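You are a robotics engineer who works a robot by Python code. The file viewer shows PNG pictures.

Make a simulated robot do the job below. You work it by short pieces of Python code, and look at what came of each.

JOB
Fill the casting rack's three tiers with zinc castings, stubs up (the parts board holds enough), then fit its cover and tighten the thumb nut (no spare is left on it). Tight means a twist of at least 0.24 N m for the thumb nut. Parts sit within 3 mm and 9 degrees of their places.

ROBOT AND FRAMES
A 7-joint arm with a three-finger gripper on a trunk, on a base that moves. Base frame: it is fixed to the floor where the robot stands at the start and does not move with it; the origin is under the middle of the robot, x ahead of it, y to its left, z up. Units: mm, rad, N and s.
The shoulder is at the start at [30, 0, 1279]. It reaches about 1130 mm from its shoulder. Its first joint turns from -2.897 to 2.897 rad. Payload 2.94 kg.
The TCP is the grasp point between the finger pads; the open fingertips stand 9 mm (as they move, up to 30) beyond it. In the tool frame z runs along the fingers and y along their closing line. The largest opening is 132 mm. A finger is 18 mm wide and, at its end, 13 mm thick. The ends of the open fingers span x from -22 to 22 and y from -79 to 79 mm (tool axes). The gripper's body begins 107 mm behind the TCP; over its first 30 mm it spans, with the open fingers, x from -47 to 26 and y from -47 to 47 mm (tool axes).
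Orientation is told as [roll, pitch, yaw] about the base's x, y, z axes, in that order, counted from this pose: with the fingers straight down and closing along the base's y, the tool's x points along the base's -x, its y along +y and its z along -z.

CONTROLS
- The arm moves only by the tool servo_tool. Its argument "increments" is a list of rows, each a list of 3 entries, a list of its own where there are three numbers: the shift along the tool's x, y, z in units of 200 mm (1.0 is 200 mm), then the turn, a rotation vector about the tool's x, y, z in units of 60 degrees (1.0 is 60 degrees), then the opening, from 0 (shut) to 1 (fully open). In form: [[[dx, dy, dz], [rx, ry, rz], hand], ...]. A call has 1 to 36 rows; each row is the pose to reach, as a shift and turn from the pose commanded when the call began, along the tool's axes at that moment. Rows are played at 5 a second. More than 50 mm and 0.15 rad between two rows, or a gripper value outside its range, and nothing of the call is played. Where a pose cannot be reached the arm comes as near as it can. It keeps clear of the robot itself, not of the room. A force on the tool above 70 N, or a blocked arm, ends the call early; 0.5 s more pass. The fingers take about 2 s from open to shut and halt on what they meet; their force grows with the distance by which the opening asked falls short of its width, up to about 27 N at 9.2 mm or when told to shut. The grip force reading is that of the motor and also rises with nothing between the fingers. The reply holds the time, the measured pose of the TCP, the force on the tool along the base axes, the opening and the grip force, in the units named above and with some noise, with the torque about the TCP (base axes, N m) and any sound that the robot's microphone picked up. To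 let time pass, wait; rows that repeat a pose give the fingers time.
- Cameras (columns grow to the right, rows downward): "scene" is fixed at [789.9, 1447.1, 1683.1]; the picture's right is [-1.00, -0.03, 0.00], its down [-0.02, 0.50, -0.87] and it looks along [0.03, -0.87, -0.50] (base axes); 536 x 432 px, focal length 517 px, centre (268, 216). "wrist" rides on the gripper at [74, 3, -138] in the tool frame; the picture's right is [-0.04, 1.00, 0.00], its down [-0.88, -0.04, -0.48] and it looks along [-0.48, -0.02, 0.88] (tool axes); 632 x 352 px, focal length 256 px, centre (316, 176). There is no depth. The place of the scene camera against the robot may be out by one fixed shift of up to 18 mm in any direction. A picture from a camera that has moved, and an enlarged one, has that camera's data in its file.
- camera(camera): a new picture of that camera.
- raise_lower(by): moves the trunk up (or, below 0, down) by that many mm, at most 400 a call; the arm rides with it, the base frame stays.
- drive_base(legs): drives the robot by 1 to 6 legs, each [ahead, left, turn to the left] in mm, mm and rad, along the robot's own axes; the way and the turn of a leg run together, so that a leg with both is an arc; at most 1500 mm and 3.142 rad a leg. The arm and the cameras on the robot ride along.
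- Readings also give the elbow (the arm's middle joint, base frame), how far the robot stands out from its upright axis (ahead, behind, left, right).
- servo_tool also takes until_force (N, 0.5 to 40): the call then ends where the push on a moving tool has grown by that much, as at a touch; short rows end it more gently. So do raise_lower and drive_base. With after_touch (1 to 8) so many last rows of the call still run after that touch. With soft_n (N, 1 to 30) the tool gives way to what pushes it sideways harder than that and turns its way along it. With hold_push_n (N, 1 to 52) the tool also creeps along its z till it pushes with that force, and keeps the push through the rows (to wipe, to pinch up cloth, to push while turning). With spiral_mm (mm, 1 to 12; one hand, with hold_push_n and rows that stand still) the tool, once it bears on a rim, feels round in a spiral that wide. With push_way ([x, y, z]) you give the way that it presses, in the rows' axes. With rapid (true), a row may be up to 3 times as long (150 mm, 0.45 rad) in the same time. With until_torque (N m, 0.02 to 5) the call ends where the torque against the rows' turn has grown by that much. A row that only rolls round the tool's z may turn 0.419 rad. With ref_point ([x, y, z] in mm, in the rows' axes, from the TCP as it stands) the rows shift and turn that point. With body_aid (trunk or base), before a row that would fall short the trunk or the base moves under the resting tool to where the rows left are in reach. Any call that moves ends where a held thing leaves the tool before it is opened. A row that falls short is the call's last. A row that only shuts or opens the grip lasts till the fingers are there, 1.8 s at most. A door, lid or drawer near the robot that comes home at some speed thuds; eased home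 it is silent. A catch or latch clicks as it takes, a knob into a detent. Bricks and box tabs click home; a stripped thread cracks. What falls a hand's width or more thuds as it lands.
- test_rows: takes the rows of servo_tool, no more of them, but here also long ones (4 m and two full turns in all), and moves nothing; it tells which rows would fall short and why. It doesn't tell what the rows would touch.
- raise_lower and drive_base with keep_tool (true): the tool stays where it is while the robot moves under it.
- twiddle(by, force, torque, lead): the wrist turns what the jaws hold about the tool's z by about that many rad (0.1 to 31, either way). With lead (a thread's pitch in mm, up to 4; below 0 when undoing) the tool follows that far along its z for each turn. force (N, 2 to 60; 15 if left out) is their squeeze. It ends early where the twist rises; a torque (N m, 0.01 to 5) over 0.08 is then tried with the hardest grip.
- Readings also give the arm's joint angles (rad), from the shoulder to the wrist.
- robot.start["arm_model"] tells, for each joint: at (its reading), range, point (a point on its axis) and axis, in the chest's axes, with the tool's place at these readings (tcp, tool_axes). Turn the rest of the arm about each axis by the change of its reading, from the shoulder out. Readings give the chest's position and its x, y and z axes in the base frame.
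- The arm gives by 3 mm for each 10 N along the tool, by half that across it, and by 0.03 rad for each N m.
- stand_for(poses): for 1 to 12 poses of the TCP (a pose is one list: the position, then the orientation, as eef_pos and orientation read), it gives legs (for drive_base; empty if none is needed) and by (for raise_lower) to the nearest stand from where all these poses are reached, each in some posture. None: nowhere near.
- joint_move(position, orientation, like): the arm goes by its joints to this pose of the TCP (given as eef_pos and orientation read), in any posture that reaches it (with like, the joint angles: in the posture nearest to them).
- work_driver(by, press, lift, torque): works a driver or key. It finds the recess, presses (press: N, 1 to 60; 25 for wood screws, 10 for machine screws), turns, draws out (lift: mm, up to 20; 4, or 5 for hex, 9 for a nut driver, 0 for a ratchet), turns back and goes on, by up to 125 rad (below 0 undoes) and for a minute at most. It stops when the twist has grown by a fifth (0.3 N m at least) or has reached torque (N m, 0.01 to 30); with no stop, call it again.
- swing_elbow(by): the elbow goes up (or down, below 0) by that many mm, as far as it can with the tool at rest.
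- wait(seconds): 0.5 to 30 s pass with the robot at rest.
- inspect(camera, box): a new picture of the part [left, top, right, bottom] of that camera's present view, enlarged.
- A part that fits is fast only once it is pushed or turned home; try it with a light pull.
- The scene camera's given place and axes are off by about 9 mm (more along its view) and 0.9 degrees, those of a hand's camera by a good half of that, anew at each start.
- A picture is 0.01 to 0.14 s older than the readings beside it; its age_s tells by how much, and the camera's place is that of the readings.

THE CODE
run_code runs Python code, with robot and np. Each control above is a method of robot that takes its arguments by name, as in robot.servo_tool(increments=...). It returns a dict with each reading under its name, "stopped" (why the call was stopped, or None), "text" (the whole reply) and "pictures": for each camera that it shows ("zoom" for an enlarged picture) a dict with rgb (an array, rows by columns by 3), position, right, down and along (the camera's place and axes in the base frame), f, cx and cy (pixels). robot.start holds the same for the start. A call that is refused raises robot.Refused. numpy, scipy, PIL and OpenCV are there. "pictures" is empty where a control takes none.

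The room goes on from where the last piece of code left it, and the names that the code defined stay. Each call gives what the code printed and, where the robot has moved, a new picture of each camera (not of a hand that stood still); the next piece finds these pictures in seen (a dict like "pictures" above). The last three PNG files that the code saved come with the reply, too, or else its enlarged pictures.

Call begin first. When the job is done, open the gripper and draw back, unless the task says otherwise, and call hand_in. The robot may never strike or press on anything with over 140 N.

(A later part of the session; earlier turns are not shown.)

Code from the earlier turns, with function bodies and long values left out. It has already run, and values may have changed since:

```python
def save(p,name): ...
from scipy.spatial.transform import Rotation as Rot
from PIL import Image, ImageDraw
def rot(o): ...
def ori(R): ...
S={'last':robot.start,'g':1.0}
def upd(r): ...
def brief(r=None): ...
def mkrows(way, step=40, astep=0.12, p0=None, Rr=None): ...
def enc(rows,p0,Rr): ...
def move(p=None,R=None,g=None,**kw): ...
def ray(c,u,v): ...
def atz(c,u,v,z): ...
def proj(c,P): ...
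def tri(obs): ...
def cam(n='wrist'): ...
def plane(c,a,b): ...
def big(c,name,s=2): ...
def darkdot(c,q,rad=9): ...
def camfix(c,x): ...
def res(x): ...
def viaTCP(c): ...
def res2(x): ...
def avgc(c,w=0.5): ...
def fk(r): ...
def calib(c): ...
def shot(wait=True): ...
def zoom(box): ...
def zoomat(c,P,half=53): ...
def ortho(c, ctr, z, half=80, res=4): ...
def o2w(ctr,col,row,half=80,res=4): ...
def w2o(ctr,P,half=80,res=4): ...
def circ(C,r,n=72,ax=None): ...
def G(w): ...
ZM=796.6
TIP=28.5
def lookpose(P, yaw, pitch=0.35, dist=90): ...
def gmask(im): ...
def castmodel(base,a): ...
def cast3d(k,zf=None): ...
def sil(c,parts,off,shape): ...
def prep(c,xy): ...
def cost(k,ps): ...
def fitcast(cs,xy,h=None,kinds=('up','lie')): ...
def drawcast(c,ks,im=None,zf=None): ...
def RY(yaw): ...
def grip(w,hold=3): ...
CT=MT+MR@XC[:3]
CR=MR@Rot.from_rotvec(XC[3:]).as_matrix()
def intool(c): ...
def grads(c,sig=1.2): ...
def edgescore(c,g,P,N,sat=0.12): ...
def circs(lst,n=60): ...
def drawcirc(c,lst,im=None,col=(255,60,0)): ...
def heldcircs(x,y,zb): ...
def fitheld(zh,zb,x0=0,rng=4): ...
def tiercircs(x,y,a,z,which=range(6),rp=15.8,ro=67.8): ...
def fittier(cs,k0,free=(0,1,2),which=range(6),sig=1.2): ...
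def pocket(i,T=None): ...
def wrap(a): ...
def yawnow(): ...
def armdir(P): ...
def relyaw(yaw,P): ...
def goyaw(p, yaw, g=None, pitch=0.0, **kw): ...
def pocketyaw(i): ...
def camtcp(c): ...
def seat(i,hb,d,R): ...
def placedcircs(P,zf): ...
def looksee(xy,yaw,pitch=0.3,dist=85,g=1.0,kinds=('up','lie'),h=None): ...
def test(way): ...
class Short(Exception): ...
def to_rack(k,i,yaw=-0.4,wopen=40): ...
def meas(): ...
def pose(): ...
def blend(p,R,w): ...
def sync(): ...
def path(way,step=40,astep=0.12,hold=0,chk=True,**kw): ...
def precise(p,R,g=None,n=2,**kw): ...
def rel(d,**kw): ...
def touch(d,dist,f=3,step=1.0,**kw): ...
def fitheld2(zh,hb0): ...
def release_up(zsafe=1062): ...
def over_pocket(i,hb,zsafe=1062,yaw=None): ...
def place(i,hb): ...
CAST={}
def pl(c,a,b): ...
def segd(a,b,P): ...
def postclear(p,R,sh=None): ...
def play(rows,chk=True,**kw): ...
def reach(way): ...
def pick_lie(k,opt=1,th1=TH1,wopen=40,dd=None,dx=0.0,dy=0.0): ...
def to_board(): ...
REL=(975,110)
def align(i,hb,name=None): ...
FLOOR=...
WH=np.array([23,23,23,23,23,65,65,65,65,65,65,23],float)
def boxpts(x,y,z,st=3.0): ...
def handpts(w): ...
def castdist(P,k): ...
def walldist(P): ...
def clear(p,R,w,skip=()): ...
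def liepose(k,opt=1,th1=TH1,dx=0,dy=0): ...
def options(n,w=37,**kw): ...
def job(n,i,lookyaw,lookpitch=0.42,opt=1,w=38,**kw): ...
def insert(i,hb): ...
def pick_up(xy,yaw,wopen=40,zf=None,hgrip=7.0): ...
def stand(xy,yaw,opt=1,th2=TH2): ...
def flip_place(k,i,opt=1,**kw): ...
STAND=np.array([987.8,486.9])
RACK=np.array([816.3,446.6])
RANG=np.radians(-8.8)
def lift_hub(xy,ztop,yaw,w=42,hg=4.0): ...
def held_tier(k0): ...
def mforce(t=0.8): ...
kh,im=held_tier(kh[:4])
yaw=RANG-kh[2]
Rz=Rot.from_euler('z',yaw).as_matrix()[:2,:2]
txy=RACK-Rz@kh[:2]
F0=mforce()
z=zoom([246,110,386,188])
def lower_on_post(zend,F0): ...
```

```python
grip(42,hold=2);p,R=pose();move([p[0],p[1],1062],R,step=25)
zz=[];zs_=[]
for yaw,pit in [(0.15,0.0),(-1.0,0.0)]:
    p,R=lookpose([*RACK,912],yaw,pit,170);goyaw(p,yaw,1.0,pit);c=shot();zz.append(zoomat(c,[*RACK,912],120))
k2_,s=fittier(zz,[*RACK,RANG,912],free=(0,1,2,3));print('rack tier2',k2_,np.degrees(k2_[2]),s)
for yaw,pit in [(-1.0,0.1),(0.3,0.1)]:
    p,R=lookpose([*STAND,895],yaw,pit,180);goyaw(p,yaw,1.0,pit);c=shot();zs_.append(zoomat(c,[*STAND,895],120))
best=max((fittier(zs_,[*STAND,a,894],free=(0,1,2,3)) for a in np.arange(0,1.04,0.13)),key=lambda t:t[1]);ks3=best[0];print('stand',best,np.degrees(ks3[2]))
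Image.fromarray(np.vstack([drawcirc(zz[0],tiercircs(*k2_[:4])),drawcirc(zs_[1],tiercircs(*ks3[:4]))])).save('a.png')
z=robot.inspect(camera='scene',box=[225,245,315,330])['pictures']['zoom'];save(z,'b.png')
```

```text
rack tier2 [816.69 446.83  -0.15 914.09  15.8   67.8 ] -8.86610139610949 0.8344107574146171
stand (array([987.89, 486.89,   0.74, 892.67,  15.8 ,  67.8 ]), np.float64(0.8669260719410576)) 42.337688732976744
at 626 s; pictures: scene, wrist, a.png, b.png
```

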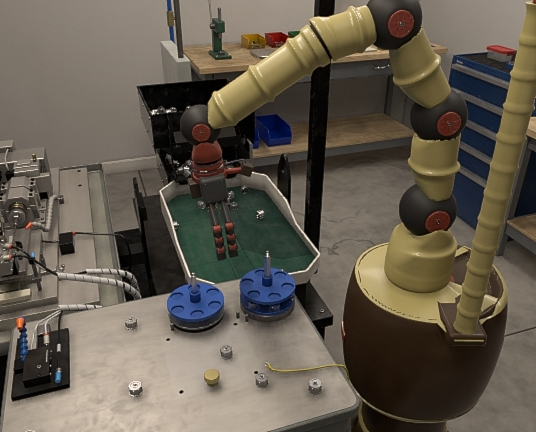

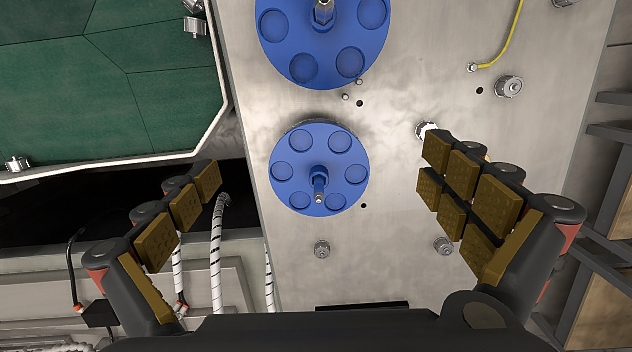

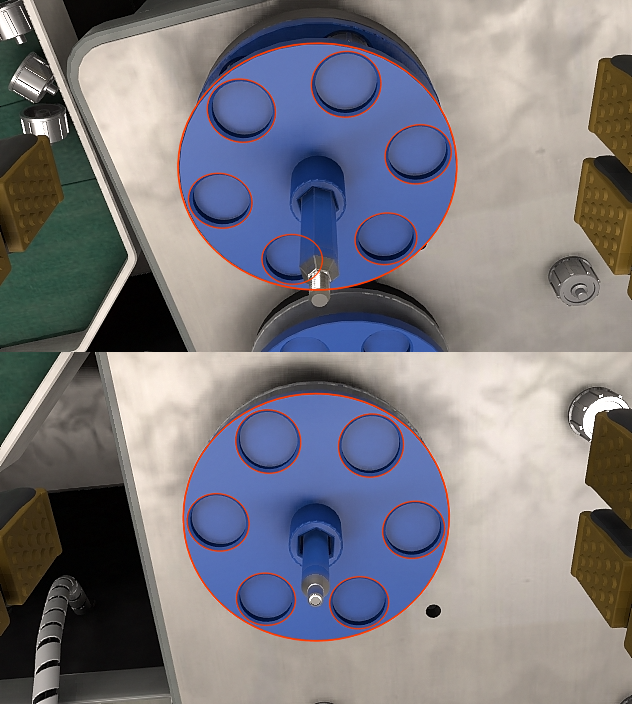

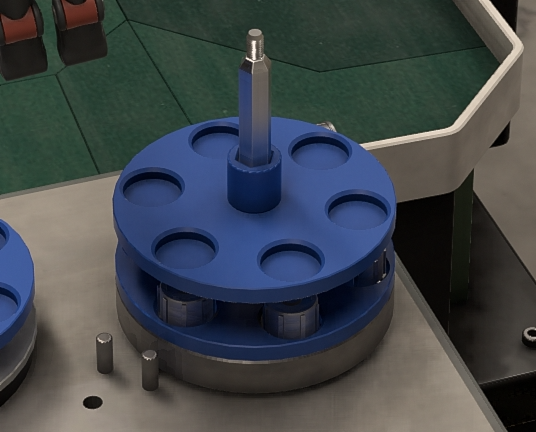

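```python
TIER=np.array([816.5,446.6,np.radians(-8.85),914.2,15.85,67.85])
def wristdist(p,R):
    r=S['last'];sh=np.array(r['chest position'])+np.array(r['chest axes']).T@np.array([25.8,1.8,0]);return np.linalg.norm(p-R[:,2]*268-sh)
ims=[job(10,3,0.5,0.45)]
Image.fromarray(np.vstack(ims)).save('a.png')
to_board()
p,R=lookpose([1010,-140,810],1.2,0.45,130);print(p,wristdist(p,R),postclear(p,R))
goyaw([950,50,1000],0.6,1.0);goyaw(p,1.2,1.0,0.45);c=shot();z=zoomat(c,[1010,-150,810],130);cl=(c,z)
for n in (11,12,13,14,15):
    k,f,o=fitcast([z],CAST[n][:2]);print(n,k[:2],np.degrees(k[2:]),round(f),[round(t[0]) for t in o][:5]);CAST[n]=k
Image.fromarray(drawcast(z,[CAST[n] for n in (11,12,13,14,15)])).resize((1264,704),Image.LANCZOS).save('b.png')
```

```text
fit [854.28 -82.32   0.7 ] 27 [27, 27, 64, 64, 101, 107, 110, 110, 110]
clear ((60.2, 12), 48.4, 71)
at pick err [ 0.14  0.01 -1.03] False
release err [ 0.02  0.04 -0.42] w 27.2 True [0.794, -0.026, 1.26, 1.414, 1.676, 0.588, -2.414]
fit [962.44 108.78] 23 [23, 78, 78, 79, 79, 80, 80, 81, 82]
held [ 1.    0.25 35.54] [ 1.01  0.11 35.26] score 0.8 w 26.5
tier [816.85 446.59 914.36] 0.73 delta [-0.23  0.4  -5.47]
tier [816.49 446.77 914.51] 0.69 delta [-0.76  0.53  6.19]
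retry
tier [817.63 447.18 914.  ] 0.71 delta [-0.41  0.47 -2.51]
tier [817.34 447.25 914.31] 0.71 delta [-0.61  0.34 -2.19]
tier [819.04 446.9  912.83] 0.72 delta [ 1.41 -0.73 -3.68]
tier [816.93 446.58 914.45] 0.71 delta [-0.77  0.28 -2.62]
tier [816.99 446.85 914.35] 0.72 delta [-0.95  0.08  6.25]
retry
tier [817.17 447.15 912.89] 0.73 delta [ 0.63  0.95 -3.87]
tier [816.68 446.89 914.01] 0.74 delta [-0.65 -0.24 -2.74]
tier [817.46 446.58 913.46] 0.74 delta [ 0.42 -0.17 -3.29]
tier [817.23 447.34 914.02] 0.69 delta [-0.14 -0.61  4.8 ]
seated, in tool [ 0.51 -0.36 -4.8 ]
[1005.35 -144.62  939.83] 753.9755383126356 152.8002515530454
11 [973.41 -78.94] [] 22 [22, 71, 71, 73, 73]
12 [ 950.2  -148.85] [] 20 [20, 74, 74, 75, 76]
13 [1016.75 -116.53] [104.2] 31 [31, 62, 95, 97, 98]
14 [1064.41 -145.92] [130.64] 27 [27, 56, 87, 87, 88]
15 [ 980.8  -171.05] [69.95] 35 [35, 35, 65, 65, 81]
at 696 s; pictures: scene, wrist, look.png, a.png, b.png
```

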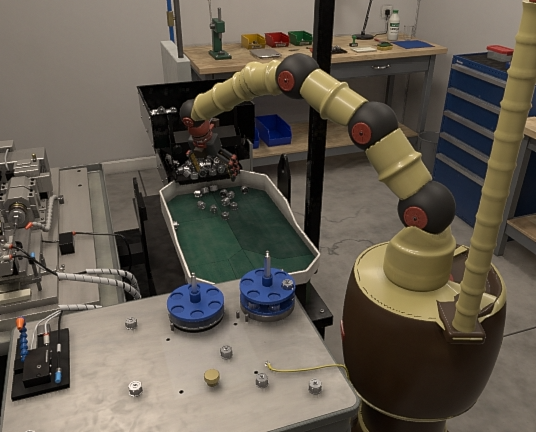

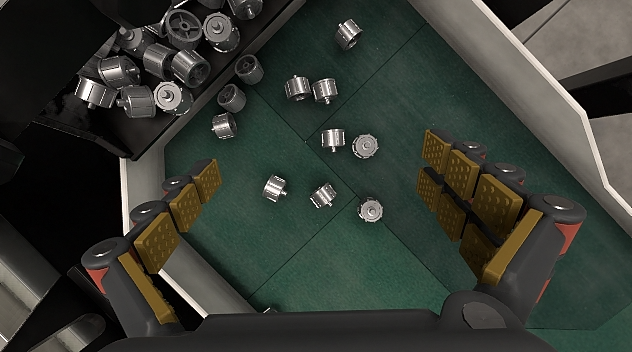

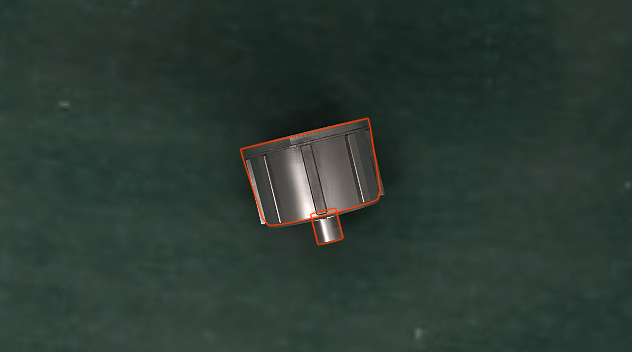

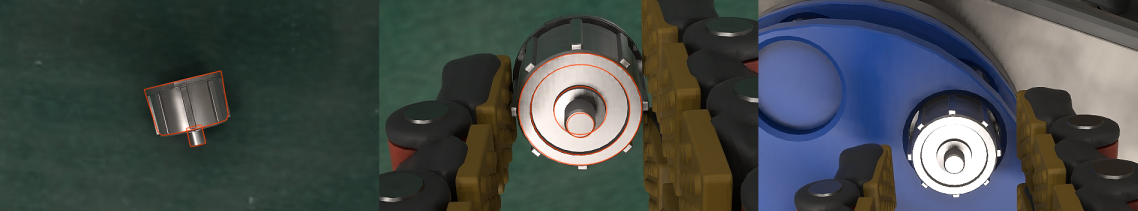

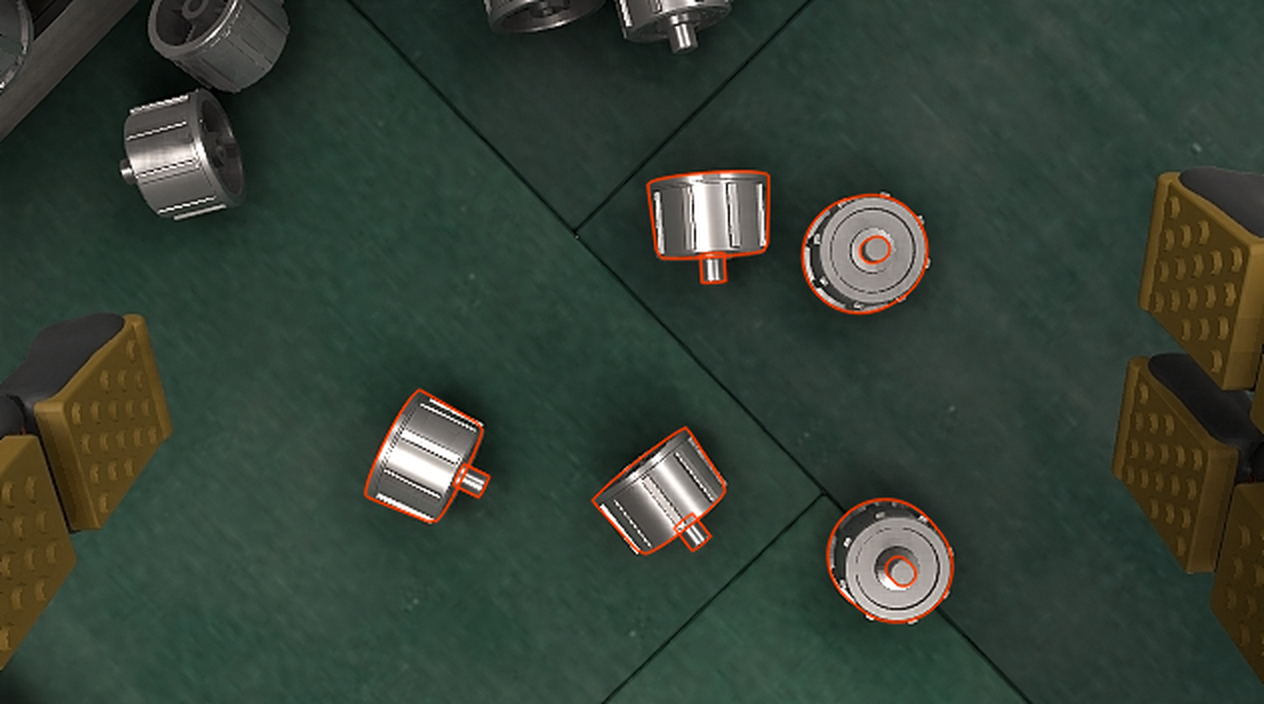

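```python
def insert(i,hb):
    for att,off in enumerate([(0,0),(-0.7,0),(0.7,0),(0,0.7),(0,-0.7)]):
        h=hb+np.array([off[0],off[1],0])
        for j in range(4):
            d,s=align(i,h)
            if np.hypot(*d[:2])>4.5 or s<0.42: raise Short('align')
            if np.hypot(*d[:2])<0.6: break
            rel([d[0],d[1],0],hold=1)
        r=touch([0,0,-1],-d[2]+7.0,5,step=0.8)
        d,s=align(i,hb)
        if 2.6<d[2]<7.5 and np.hypot(*d[:2])<1.6: print('seated, in tool',pose()[1].T@d);return d
        print('retry');rel([0,0,4+d[2]],hold=1)
    raise Short('not seated')
for n in (11,12):
    for yaw in (-0.9,-0.6,-0.3,0,0.5):
        k=CAST[n];print(n,yaw,clear(np.array([*k,ZM+TIP+7]),RY(yaw),38,(n,)))
for n in (13,14,15): options(n)
goyaw([950,0,980],0.3)
k=CAST.pop(11);ims=[to_rack(k,4,0.0,40)]
Image.fromarray(np.vstack(ims)).save('a.png')
```

```text
11 -0.9 ((19.6, 13), 142.4, 98)
11 -0.6 ((19.2, 12), 141.2, 98)
11 -0.3 ((20.7, 12), 141.0, 98)
11 0 ((17.8, 13), 141.5, 98)
11 0.5 ((3.0, 13), 139.5, 98)
12 -0.9 ((4.4, 15), 104.8, 66)
12 -0.6 ((11.4, 15), 106.9, 66)
12 -0.3 ((11.9, 15), 112.5, 66)
12 0 ((5.2, 15), 113.4, 66)
12 0.5 ((-5.9, 15), 112.1, 66)
13 opt 1 relyaw 145 ((6.7, 11), 118.4, 128)
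13 opt 2 relyaw -35 ((3.8, 14), 117.0, 128)
14 opt 1 relyaw 171 ((14.2, 13), 86.0, 113)
14 opt 2 relyaw -9 ((26.7, 13), 81.6, 113)
15 opt 1 relyaw 116 ((-8.4, 12), 94.1, 103)
15 opt 2 relyaw -64 ((-7.7, 12), 84.3, 103)
held [ 0.    0.   35.76] [ 0.17  0.09 35.59] score 0.81 w 27.3
tier [816.78 446.49 913.82] 0.69 delta [-0.64  0.08 -4.13]
tier [816.95 446.73 913.47] 0.69 delta [ 0.    0.35 -4.55]
tier [816.21 448.15 915.09] 0.7 delta [-0.4   1.11  4.62]
seated, in tool [-1.17  0.17 -4.62]
at 723 s; pictures: scene, wrist, a.png
```

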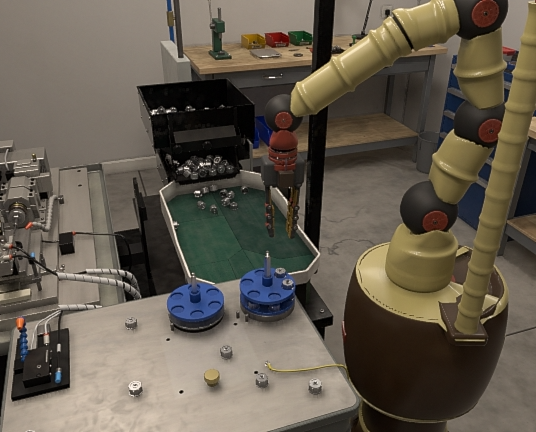

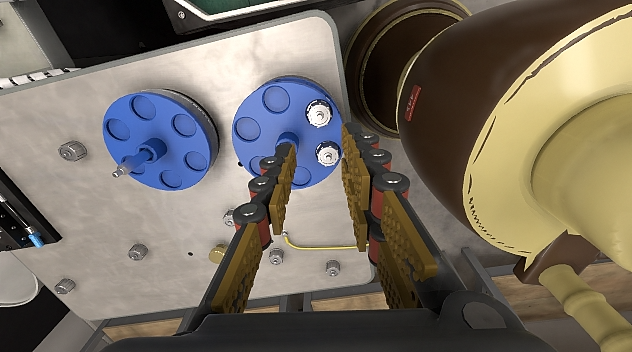

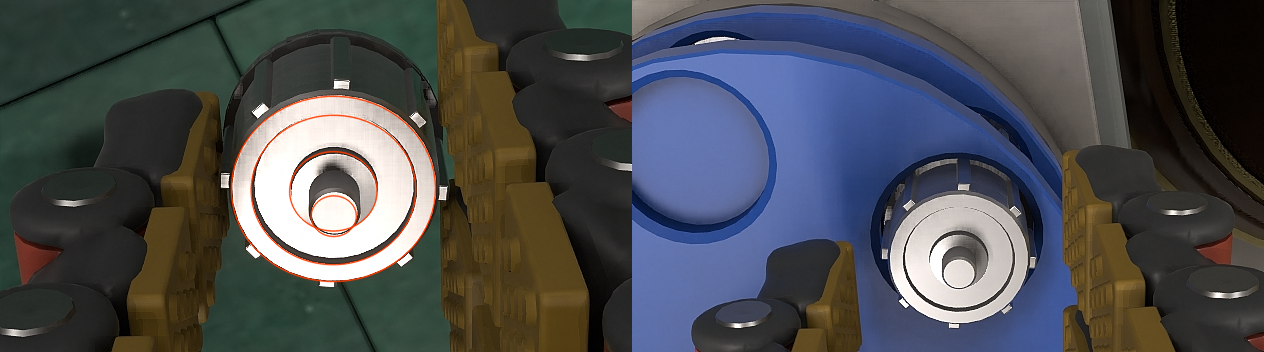

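```python
to_board();goyaw([950,0,980],-0.2)
k=CAST.pop(12);ims=[to_rack(k,0,-0.45,39)]
Image.fromarray(np.vstack(ims)).save('a.png')
ims=[job(13,1,1.4,0.45)]
Image.fromarray(np.vstack(ims)).save('b.png')
```

```text
held [ 1.5   0.25 35.67] [ 1.05  0.18 36.11] score 0.83 w 27.4
tier [816.71 446.24 913.53] 0.75 delta [-0.31 -0.69 -6.32]
tier [816.69 446.06 913.79] 0.75 delta [-0.07 -0.62 -6.24]
tier [815.65 445.82 914.12] 0.74 delta [-0.23  0.55 -5.54]
tier [817.58 446.07 913.86] 0.71 delta [0.59 0.35 3.5 ]
seated, in tool [-0.01  0.68 -3.5 ]
fit [1017.95 -117.27    1.82] 23 [23, 61, 105, 109, 109, 110, 110, 112, 112]
clear ((11.2, 15), 117.2, 128)
at pick err [ 0.04 -0.08 -1.04] False
release err [ 0.05 -0.09 -0.41] w 27.0 True [0.792, -0.065, 1.323, 1.368, 1.653, 0.585, -2.379]
fit [963.89 108.99] 22 [22, 76, 77, 78, 78, 80, 81, 82, 82]
held [ 1.25  0.25 34.99] [ 1.34  0.09 34.82] score 0.8 w 26.9
tier [816.74 446.32 914.06] 0.71 delta [-1.28  0.34 -6.46]
tier [817.02 447.05 914.02] 0.72 delta [ 0.57  0.56 -5.93]
tier [816.93 446.41 913.03] 0.72 delta [-0.4  -0.51 -6.52]
tier [816.75 446.31 913.24] 0.72 delta [-0.48 -0.38 -6.41]
tier [816.89 446.58 914.22] 0.74 delta [0.26 0.26 3.67]
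seated, in tool [-0.27  0.26 -3.67]
at 812 s; pictures: scene, wrist, a.png, look.png, b.png
```

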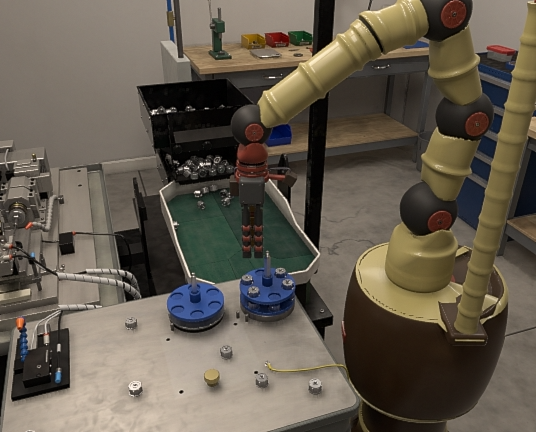

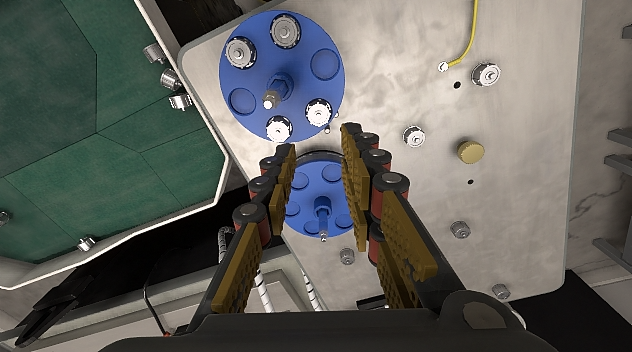

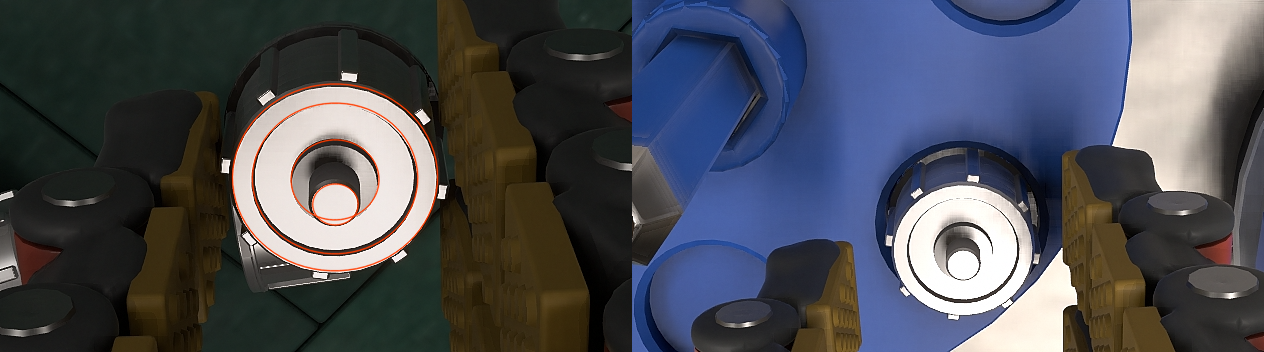

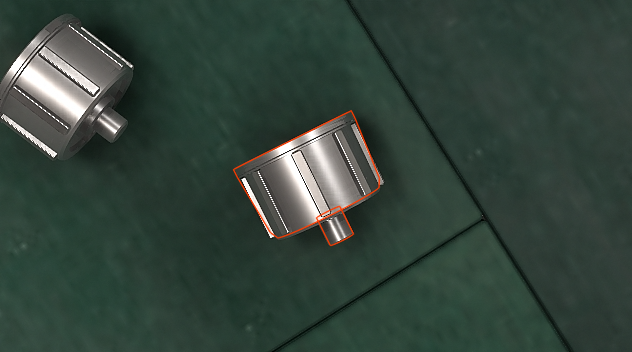

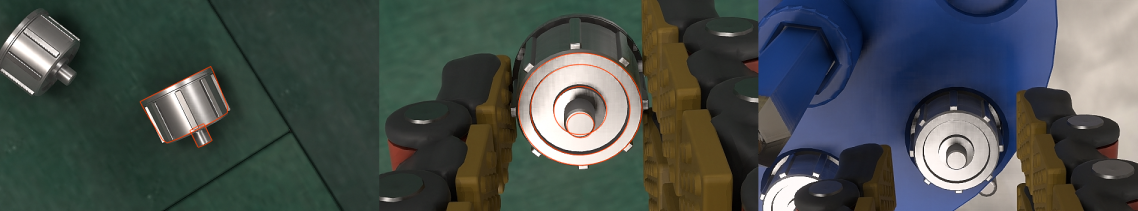

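```python
for n,h in ((16,4.4),(17,1.25),(18,3.6),(19,5.9)):
    k,f,o=fitcast([cl[0]],CAST[n][:2],h,('lie',));print(n,k[:2],np.degrees(k[2:]),round(f));CAST[n]=k
def flip_place(k,i,opt=1,**kw):
    pick_lie(k,opt,**kw)
    if opt==1: stand(REL,0.1);ly=0.1;e=(REL[0]-12,REL[1]-1)
    else: stand((930,90),0.9,2);ly=0.4;e=(938,100)
    k2,f,z=looksee(e,ly)
    if len(k2)!=2 or f>55: Image.fromarray(drawcast(z,[k2])).save('bad.png');raise Short('not upright')
    return to_rack(k2,i,ly)
options(15);options(14)
ims=[job(15,5,1.2,0.45)]
Image.fromarray(np.vstack(ims)).save('a.png')
ims.append(job(14,2,1.3,0.45,opt=2))
Image.fromarray(np.vstack(ims)).save('a.png')
```

```text
16 [ 994.34 -237.9 ] [259.92] 48
17 [ 968.43 -223.65] [80.93] 42
18 [ 920.28 -269.14] [175.25] 64
19 [1087.46 -233.66] [349.42] 44
15 opt 1 relyaw 116 ((25.4, 17), 94.1, 103)
15 opt 2 relyaw -64 ((19.5, 17), 84.3, 103)
14 opt 1 relyaw 171 ((26.1, 15), 86.0, 112)
14 opt 2 relyaw -9 ((29.9, 15), 81.6, 112)
fit [ 980.02 -171.8     1.23] 30 [30, 30, 69, 69, 93, 104, 105, 107, 110]
clear ((25.2, 17), 93.7, 101)
at pick err [ 0.03  0.03 -0.99] False
release err [ 0.06 -0.   -1.32] w 27.3 True [0.792, -0.042, 1.262, 1.417, 1.663, 0.585, -2.396]
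fit [962.54 108.77] 23 [23, 77, 78, 80, 81, 82, 82, 82, 86]
held [ 1.5   0.25 35.11] [ 1.31  0.08 35.44] score 0.8 w 27.3
tier [816.56 447.17 913.29] 0.75 delta [-0.47  0.66 -6.22]
tier [816.74 447.21 913.18] 0.75 delta [-0.26 -0.12 -6.65]
tier [815.18 446.5  914.42] 0.75 delta [-0.64 -0.1   4.07]
seated, in tool [-0.4  -0.51 -4.07]
fit [1064.03 -146.87    2.29] 29 [29, 69, 96, 106, 107, 108, 110, 110, 115]
clear ((54.5, 19), 81.8, 111)
at pick err [-0.01  0.04 -1.03] False
release err [0.01 0.07 0.39] w 27.2 True [0.251, 0.635, 0.532, 1.356, -0.789, 1.148, -0.613]
fit [937.9  101.28] 21 [21, 76, 76, 77, 78, 78, 79, 79, 83]
held [ 0.5   0.25 35.23] [ 0.75  0.14 34.87] score 0.8 w 27.3
tier [816.86 447.03 914.69] 0.73 delta [-0.18 -0.09 -4.73]
tier [817.35 447.07 913.88] 0.74 delta [-0.24  0.01  4.46]
seated, in tool [ 0.23 -0.07 -4.46]
at 928 s; pictures: scene, wrist, look.png, a.png
```

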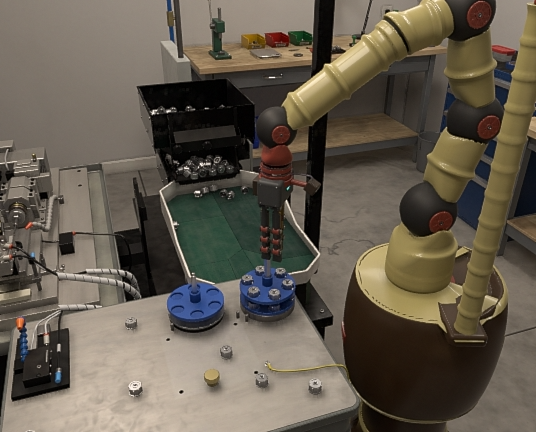

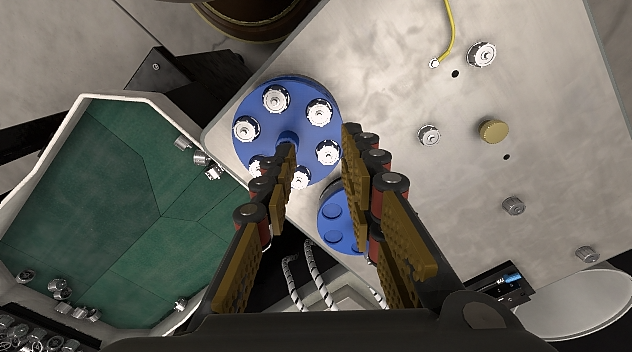

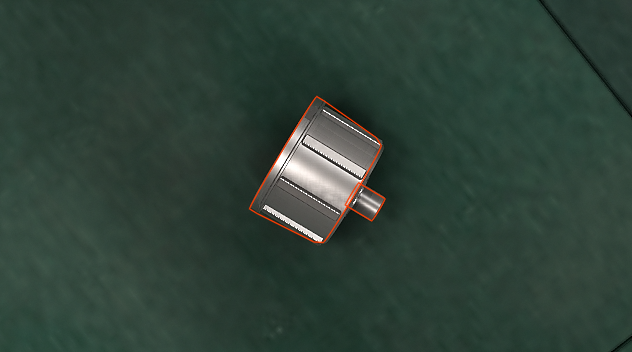

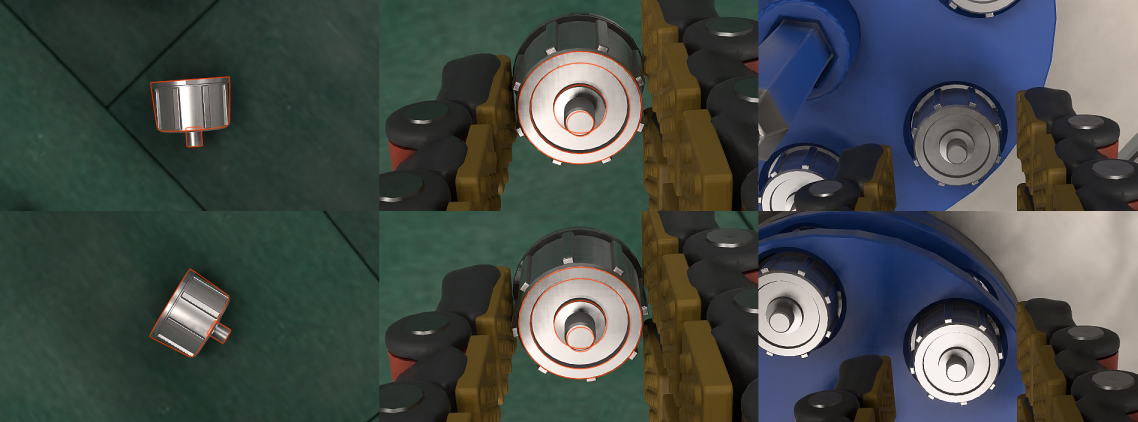

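```python
p,R=lookpose([*RACK,920],0.0,0.49,135);goyaw(p,0.0,1.0,0.49);c=shot();z=zoomat(c,[*RACK,920],90);save(z,'a.png')
kk,s=fittier([z],TIER,free=(0,1,2,3));print(kk,np.degrees(kk[2]))
lift_hub([987.4,486.9],892.8,0.0)
r=touch([0,0,1],95,8,step=5);brief()
if r['stopped']: raise Short('stuck')
move([987.4,486.9,1075],RY(0))
kh,im=held_tier([-1,0,-0.31,-32.5]);Image.fromarray(im).save('b.png')
```

```text
[815.27 445.99  -0.16 913.67  15.85  67.85] -9.11833152839623
t 937.0 p [986.5, 487.2, 924.9] o [0.003, 0.001, 0.006] F [0.1, 0.0, -0.3] T [-0.03, 0.02, 0.03] w 42.4 gf 0.1 stop None
t 938.7 p [987.7, 486.1, 924.1] o [0.003, 0.003, 0.006] F [0.4, 0.7, 0.5] T [-0.02, -0.02, 0.01] w 24.8 gf 26.8 stop None
t 940.0 p [988.2, 486.8, 933.4] o [0.003, 0.001, 0.006] F [-0.4, -0.1, -1.4] T [-0.01, 0.01, -0.02] w 24.8 gf 27.1 stop None
t 944.1 p [987.3, 486.1, 1028.4] o [0.003, 0.001, 0.006] F [0.7, 0.4, -1.6] T [-0.06, 0.02, 0.02] w 24.8 gf 27.4 stop None
in hand (x fwd,y left,ang,z) [  0.23  -0.15  -0.32 -31.09] -18.19 0.74
at 946 s; pictures: scene, wrist, a.png, b.png
```

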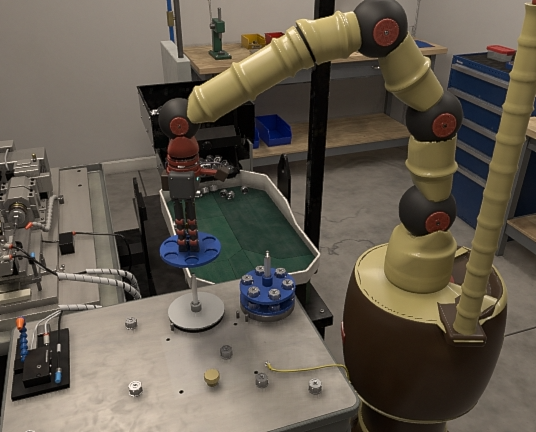

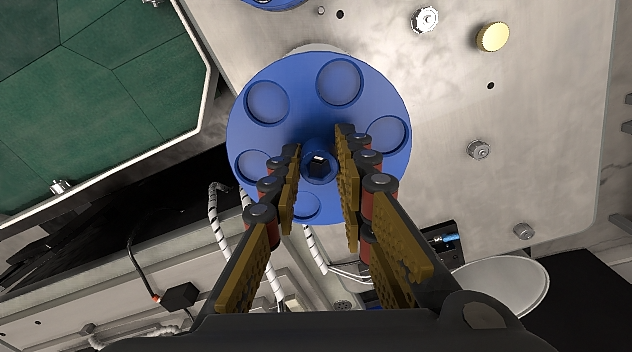

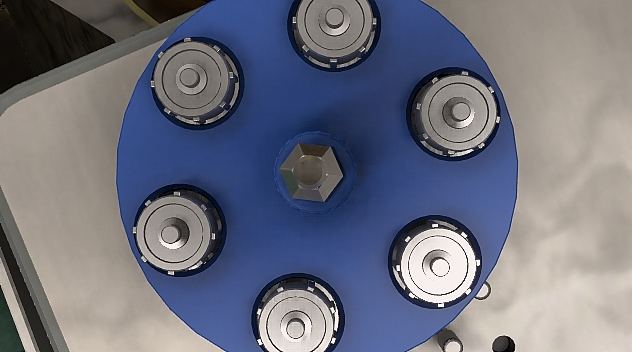

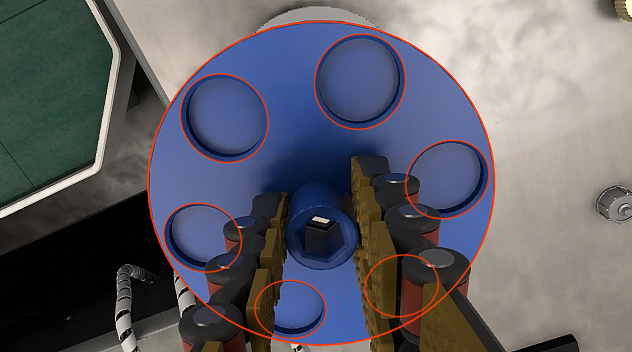

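```python
RACK=np.array([816.5,446.8])
yaw=RANG-kh[2];Rz=Rot.from_euler('z',yaw).as_matrix()[:2,:2];txy=RACK-Rz@kh[:2];print(np.degrees(yaw),txy)
move([*txy,1075],RY(yaw),step=25);move([*txy,1054],RY(yaw),hold=1);brief()
F0=mforce();print('F0',F0)
r=touch([0,0,-1],35,5,step=1.2);brief();print(mforce()-F0,pose()[0])
if not r['stopped']: lower_on_post(980,F0)
```

```text
9.391401548094136 [816.24 446.91]
t 949.0 p [816.3, 446.9, 1053.5] o [0.0, -0.003, 0.165] F [-0.1, 0.4, -1.4] T [0.03, 0.02, 0.01] w 24.8 gf 27.3 stop None
F0 [ 0.07 -0.46 -1.56]
t 956.9 p [816.1, 447.2, 1018.8] o [0.0, 0.0, 0.164] F [-2.8, 0.1, -1.1] T [-0.01, 0.09, -0.02] w 24.8 gf 27.2 stop None
[-3.1   0.76  0.05] [ 816.22  446.98 1018.86]
z 1018.9 F [-2.96  0.37  0.44]
z 998.7 F [-3.47  1.15  0.87]
z 984.9 F [-0.35  0.32 -0.21]
t 966.7 p [815.9, 446.7, 979.6] o [-0.001, -0.003, 0.165] F [-0.6, 0.0, -1.1] T [0.01, -0.04, 0.0] w 24.8 gf 27.2 stop stopped in row 10: the force on the tool changed by as much as was asked; the commanded pose now lies on the row's line, as far along as the tool got
[815.48 446.98 979.6 ]
at 967 s; pictures: scene, wrist
```

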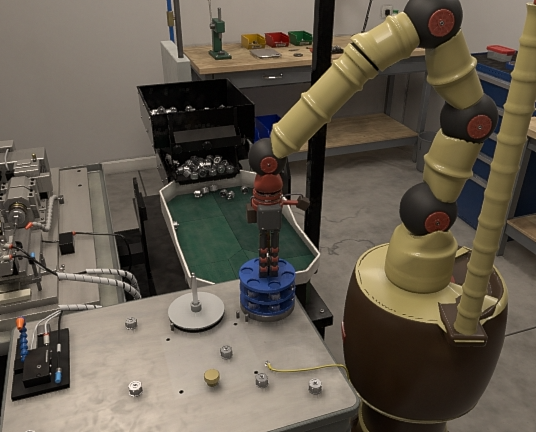

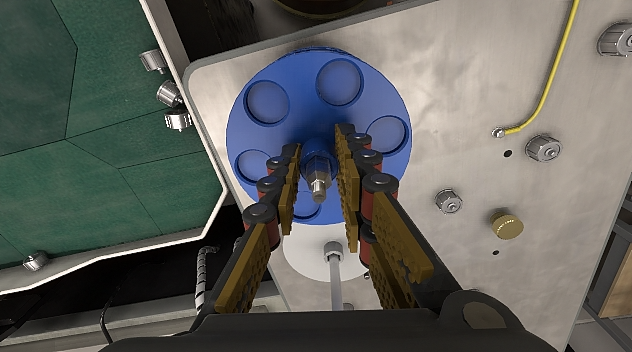

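```python
grip(42,hold=2);p,R=pose();move([p[0],p[1],1062],R,step=25)
zz=[]
for yaw,pit in [(0.15,0.0),(-1.0,0.0)]:
    p,R=lookpose([*RACK,949],yaw,pit,150);goyaw(p,yaw,1.0,pit);c=shot();zz.append(zoomat(c,[*RACK,949],130))
k3_,s=fittier(zz,[*RACK,RANG,949],free=(0,1,2,3));print('rack tier3',k3_,np.degrees(k3_[2]),s)
TIER=np.array([816.3,446.7,k3_[2],949.0,15.85,67.85])
goyaw([830,220,1065],-0.5)
nv=[]
P=np.array([820,270,810.])
for yaw,pit,dist in [(-1.2,0.45,150),(1.5,0.15,120)]:
    p,R=lookpose(P,yaw,pit,dist);print(p,p-268*R[:,2]);goyaw(p+[0,0,60],yaw,1.0,pit);move(p,R);c=shot();nv.append((c,zoomat(c,P,80)))
Image.fromarray(np.vstack([z['rgb'] for c,z in nv])).save('a.png')
Image.fromarray(np.hstack([ortho(z,P,ZM+14,70,5) for c,z in nv])).save('b.png')
```

```text
rack tier3 [816.73 447.17  -0.15 947.36  15.8   67.8 ] -8.80870427185677 0.8312800771379132
[820.36 277.56 959.81] [ 862.6   168.91 1201.13]
[814.67 229.57 922.86] [ 817.5   269.52 1187.85]
at 988 s; pictures: scene, wrist, a.png, b.png
```

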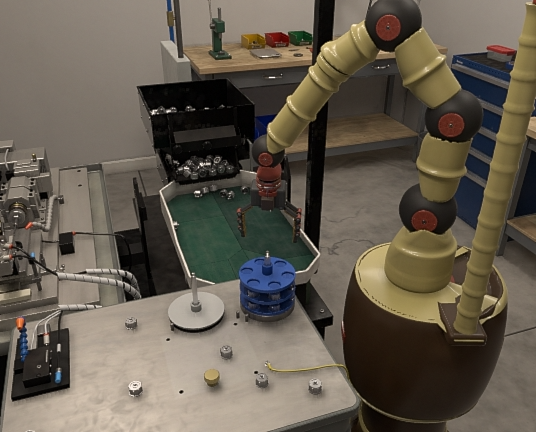

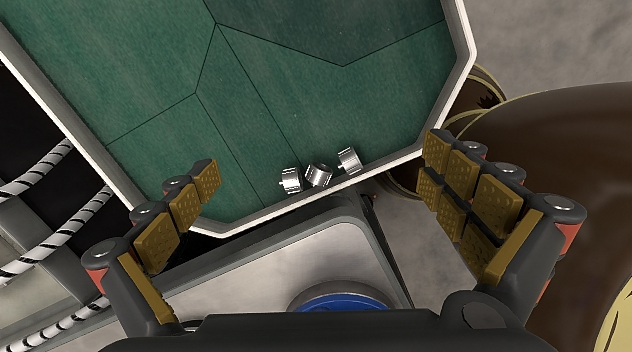

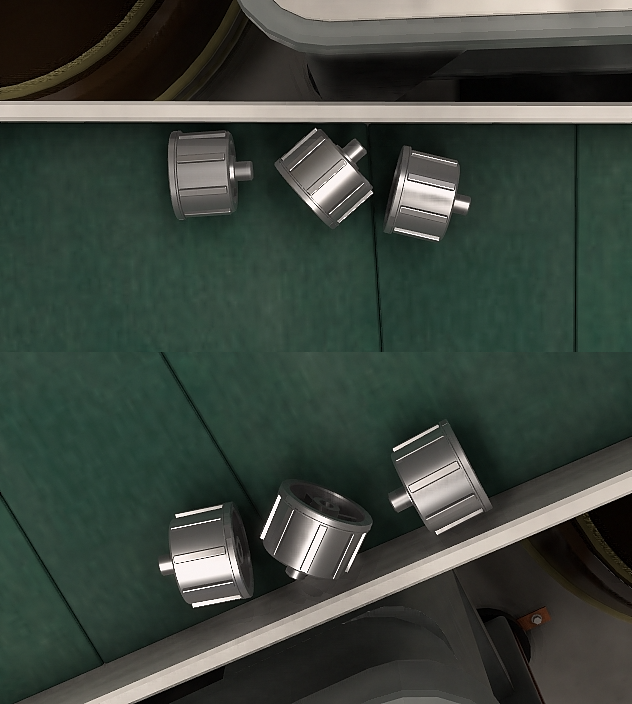

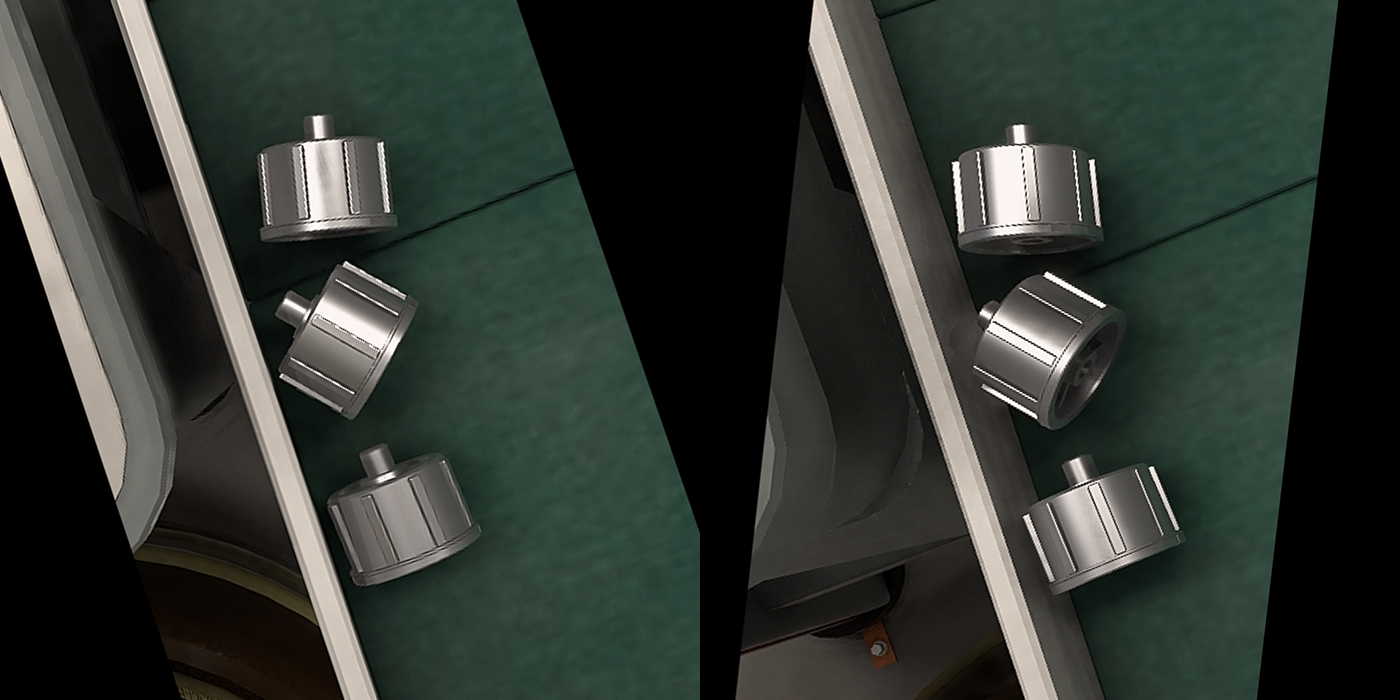

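```python
TIER[3]=948.2
for n,xy,h in ((5,(853,275),0.05),(6,(822,270),1.0),(7,(786,259),0.35)):
    k,f,o=fitcast([nv[0][1]],xy,h,('lie',));print(n,k[:2],np.degrees(k[2:]),round(f));CAST[n]=k
z=nv[0][1];a,b=atz(z,0,122,820.4),atz(z,632,123,820.4);print('wall inner top',a,b)
u=(b-a)[:2]/np.linalg.norm((b-a)[:2])
for n in (5,6,7): print(n,'to wall',abs(np.cross(u,CAST[n][:2]-a[:2])))
FLOOR[1]=a[:2]+u*((FLOOR[1]-a[:2])@u);FLOOR[2]=a[:2]+u*((FLOOR[2]-a[:2])@u);WH[:4]=24.5
def roll(n,direction,yaw,stroke=50,lead=6,push=3):
    k=CAST[n];dv=np.array([np.cos(direction),np.sin(direction),0]);R=RY(yaw)
    t=np.array([k[0],k[1],ZM+27.6+26.5])-dv*lead-R[:,1]*2
    goyaw(t+[0,0,70],yaw,G(1.0));move(t+[0,0,8],R,step=20,hold=1)
    r=touch([0,0,-1],14,2.5,step=0.9);print('touch at',pose()[0],bool(r['stopped']))
    if not r['stopped']: rel([0,0,40]);raise Short('no touch')
    r=rel(dv*stroke,step=2.5,hold=1,hold_push_n=push);brief()
    rel([0,0,6],step=1.5);rel([0,0,60])
k=CAST[5];roll(5,k[2]-np.pi/2,k[2]+np.pi/2)
p,R=lookpose([835,245,810],1.5,0.4,110);goyaw(p,1.5,1.0,0.4);c=shot();z=zoomat(c,[835,250,810],90);save(z,'a.png')
```

```text
5 [851.91 275.11] [5.64] 27
6 [822.13 270.67] [61.03] 29
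7 [786.36 259.7 ] [22.88] 28
wall inner top [724.58 255.54 820.4 ] [902.67 315.33 820.4 ]
5 to wall 21.972709568555157
6 to wall 16.70675048860504
7 to wall 15.72443866194048
touch at [853.33 281.19 848.9 ] True
t 999.1 p [859.4, 230.5, 849.6] o [0.001, 0.0, 1.67] F [0.7, -0.9, 4.8] T [0.06, 0.03, 0.0] w 0.1 gf 22.7 stop None
at 1004 s; pictures: scene, wrist, a.png
```

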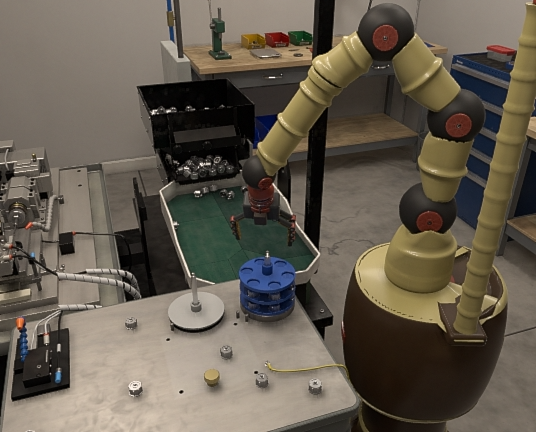

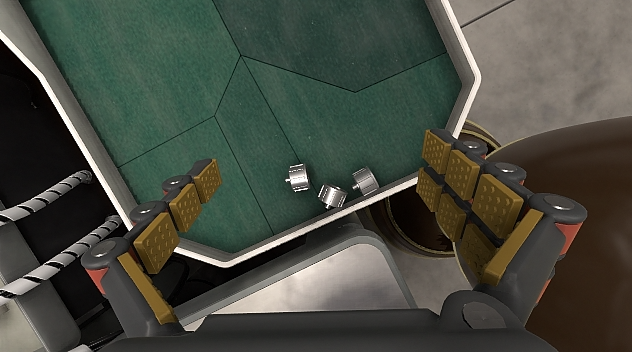

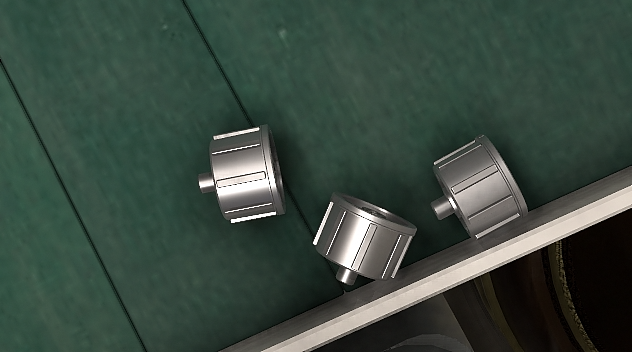

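```python
k,f,o=fitcast([z],(854,251),0.1,('lie',));print(k,f);CAST[5]=k
options(5,36)
```

```text
[855.01 247.19   0.08] 24.560466840845297
5 opt 1 relyaw 25 ((-5.9, 6), 7.8, 240)
5 opt 2 relyaw -155 ((3.9, 6), 9.5, 240)
at 1004 s; pictures: none, as the robot has not moved
```

```python
k=CAST[5];roll(5,k[2]-np.pi/2,k[2]+np.pi/2,stroke=56,lead=10)
k,f,z=looksee((857,217),0.9,0.45);CAST[5]=k;options(5,38)
assert f<50 and len(k)==3
ims=[job(5,3,0.9,0.45)]
Image.fromarray(np.vstack(ims)).save('a.png')
```

```text
touch at [855.76 257.3  848.1 ] True
t 1015.2 p [860.6, 202.1, 850.6] o [-0.004, -0.005, 1.656] F [0.4, 0.7, 3.0] T [0.11, 0.05, 0.0] w 0.0 gf 22.5 stop None
fit [856.56 220.62   0.05] 27 [27, 71, 100, 111, 112, 112, 112, 112, 115]
5 opt 1 relyaw 26 ((5.3, 6), 31.2, 218)
5 opt 2 relyaw -154 ((14.4, 6), 34.2, 218)
fit [857.5  221.11   6.33] 27 [27, 27, 72, 99, 112, 112, 112, 113, 115]
clear ((5.2, 6), 31.0, 219)
at pick err [-0.03  0.08 -2.23] True
release err [ 0.02  0.08 -1.  ] w 27.4 True [0.794, -0.113, 1.389, 1.318, 1.592, 0.585, -2.313]
fit [962.86 108.73] 21 [21, 78, 78, 80, 80, 80, 82, 82, 83]
held [ 1.75  0.   35.54] [ 1.43  0.04 35.64] score 0.82 w 27.2
tier [817.2  446.96 947.95] 0.74 delta [ 0.06 -0.52 -5.85]
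tier [816.87 446.42 948.08] 0.72 delta [-0.26  0.02  5.15]
seated, in tool [ 0.18  0.19 -5.15]
at 1065 s; pictures: scene, wrist, look.png, a.png
```

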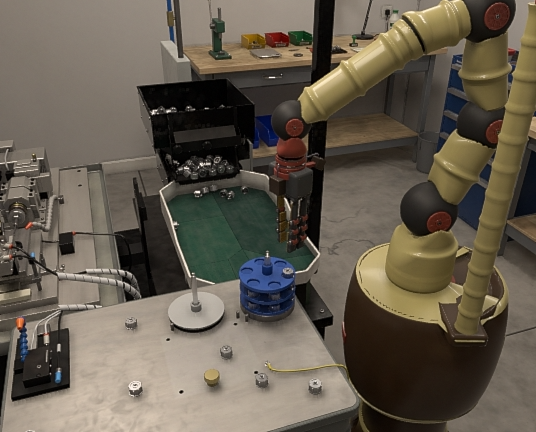

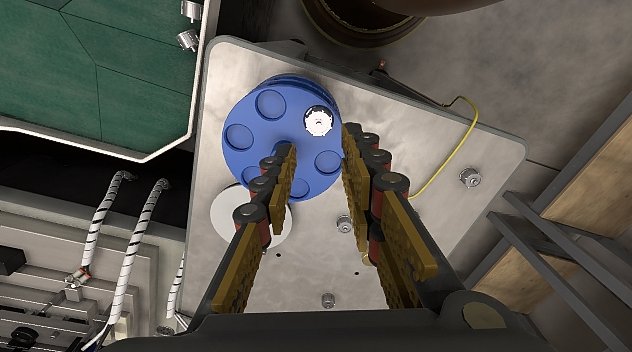

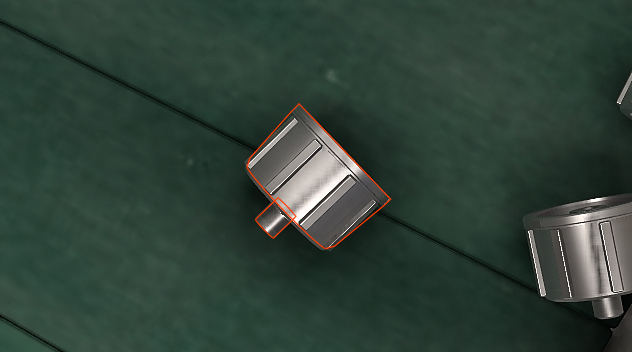

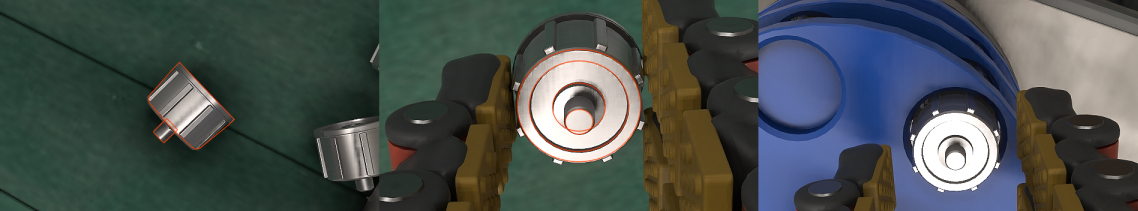

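```python
goyaw([850,250,1062],-0.5,1.0)
k=CAST[6];roll(6,k[2]-np.pi/2,k[2]-np.pi/2,stroke=42,lead=2)
k,f,z=looksee((840,260),-0.5,0.45,dist=130,h=1.06,kinds=('lie',));CAST[6]=k;ia=drawcast(z,[k]);Image.fromarray(ia).save('a.png')
assert f<55
roll(6,k[2]-np.pi/2,k[2]-np.pi/2,stroke=58,lead=10)
k,f,z=looksee(k[:2]+28*np.array([np.cos(k[2]-np.pi/2),np.sin(k[2]-np.pi/2)]),-0.5,0.45,dist=110);CAST[6]=k;Image.fromarray(np.vstack([ia,drawcast(z,[k])])).save('a.png');options(6,38)
```

```text
touch at [819.5 269.8 846.9] True
t 1078.4 p [857.0, 247.1, 849.4] o [0.0, -0.002, -0.503] F [-0.3, -1.0, 1.5] T [0.03, 0.01, 0.0] w 0.0 gf 22.3 stop None
fit [840.16 259.8    1.06] 26 [26, 26]
touch at [830.37 262.83 849.6 ] True
t 1095.0 p [879.6, 235.6, 848.6] o [0.002, 0.006, -0.516] F [1.0, 1.0, 4.5] T [0.12, 0.04, 0.02] w 0.2 gf 22.7 stop None
fit [863.53 247.3    1.08] 33 [33, 33, 74, 74, 98, 106, 107, 110, 116]
6 opt 1 relyaw 81 ((21.5, 7), 3.5, 278)
6 opt 2 relyaw -99 ((25.9, 7), 12.7, 311)
at 1099 s; pictures: scene, wrist, a.png
```

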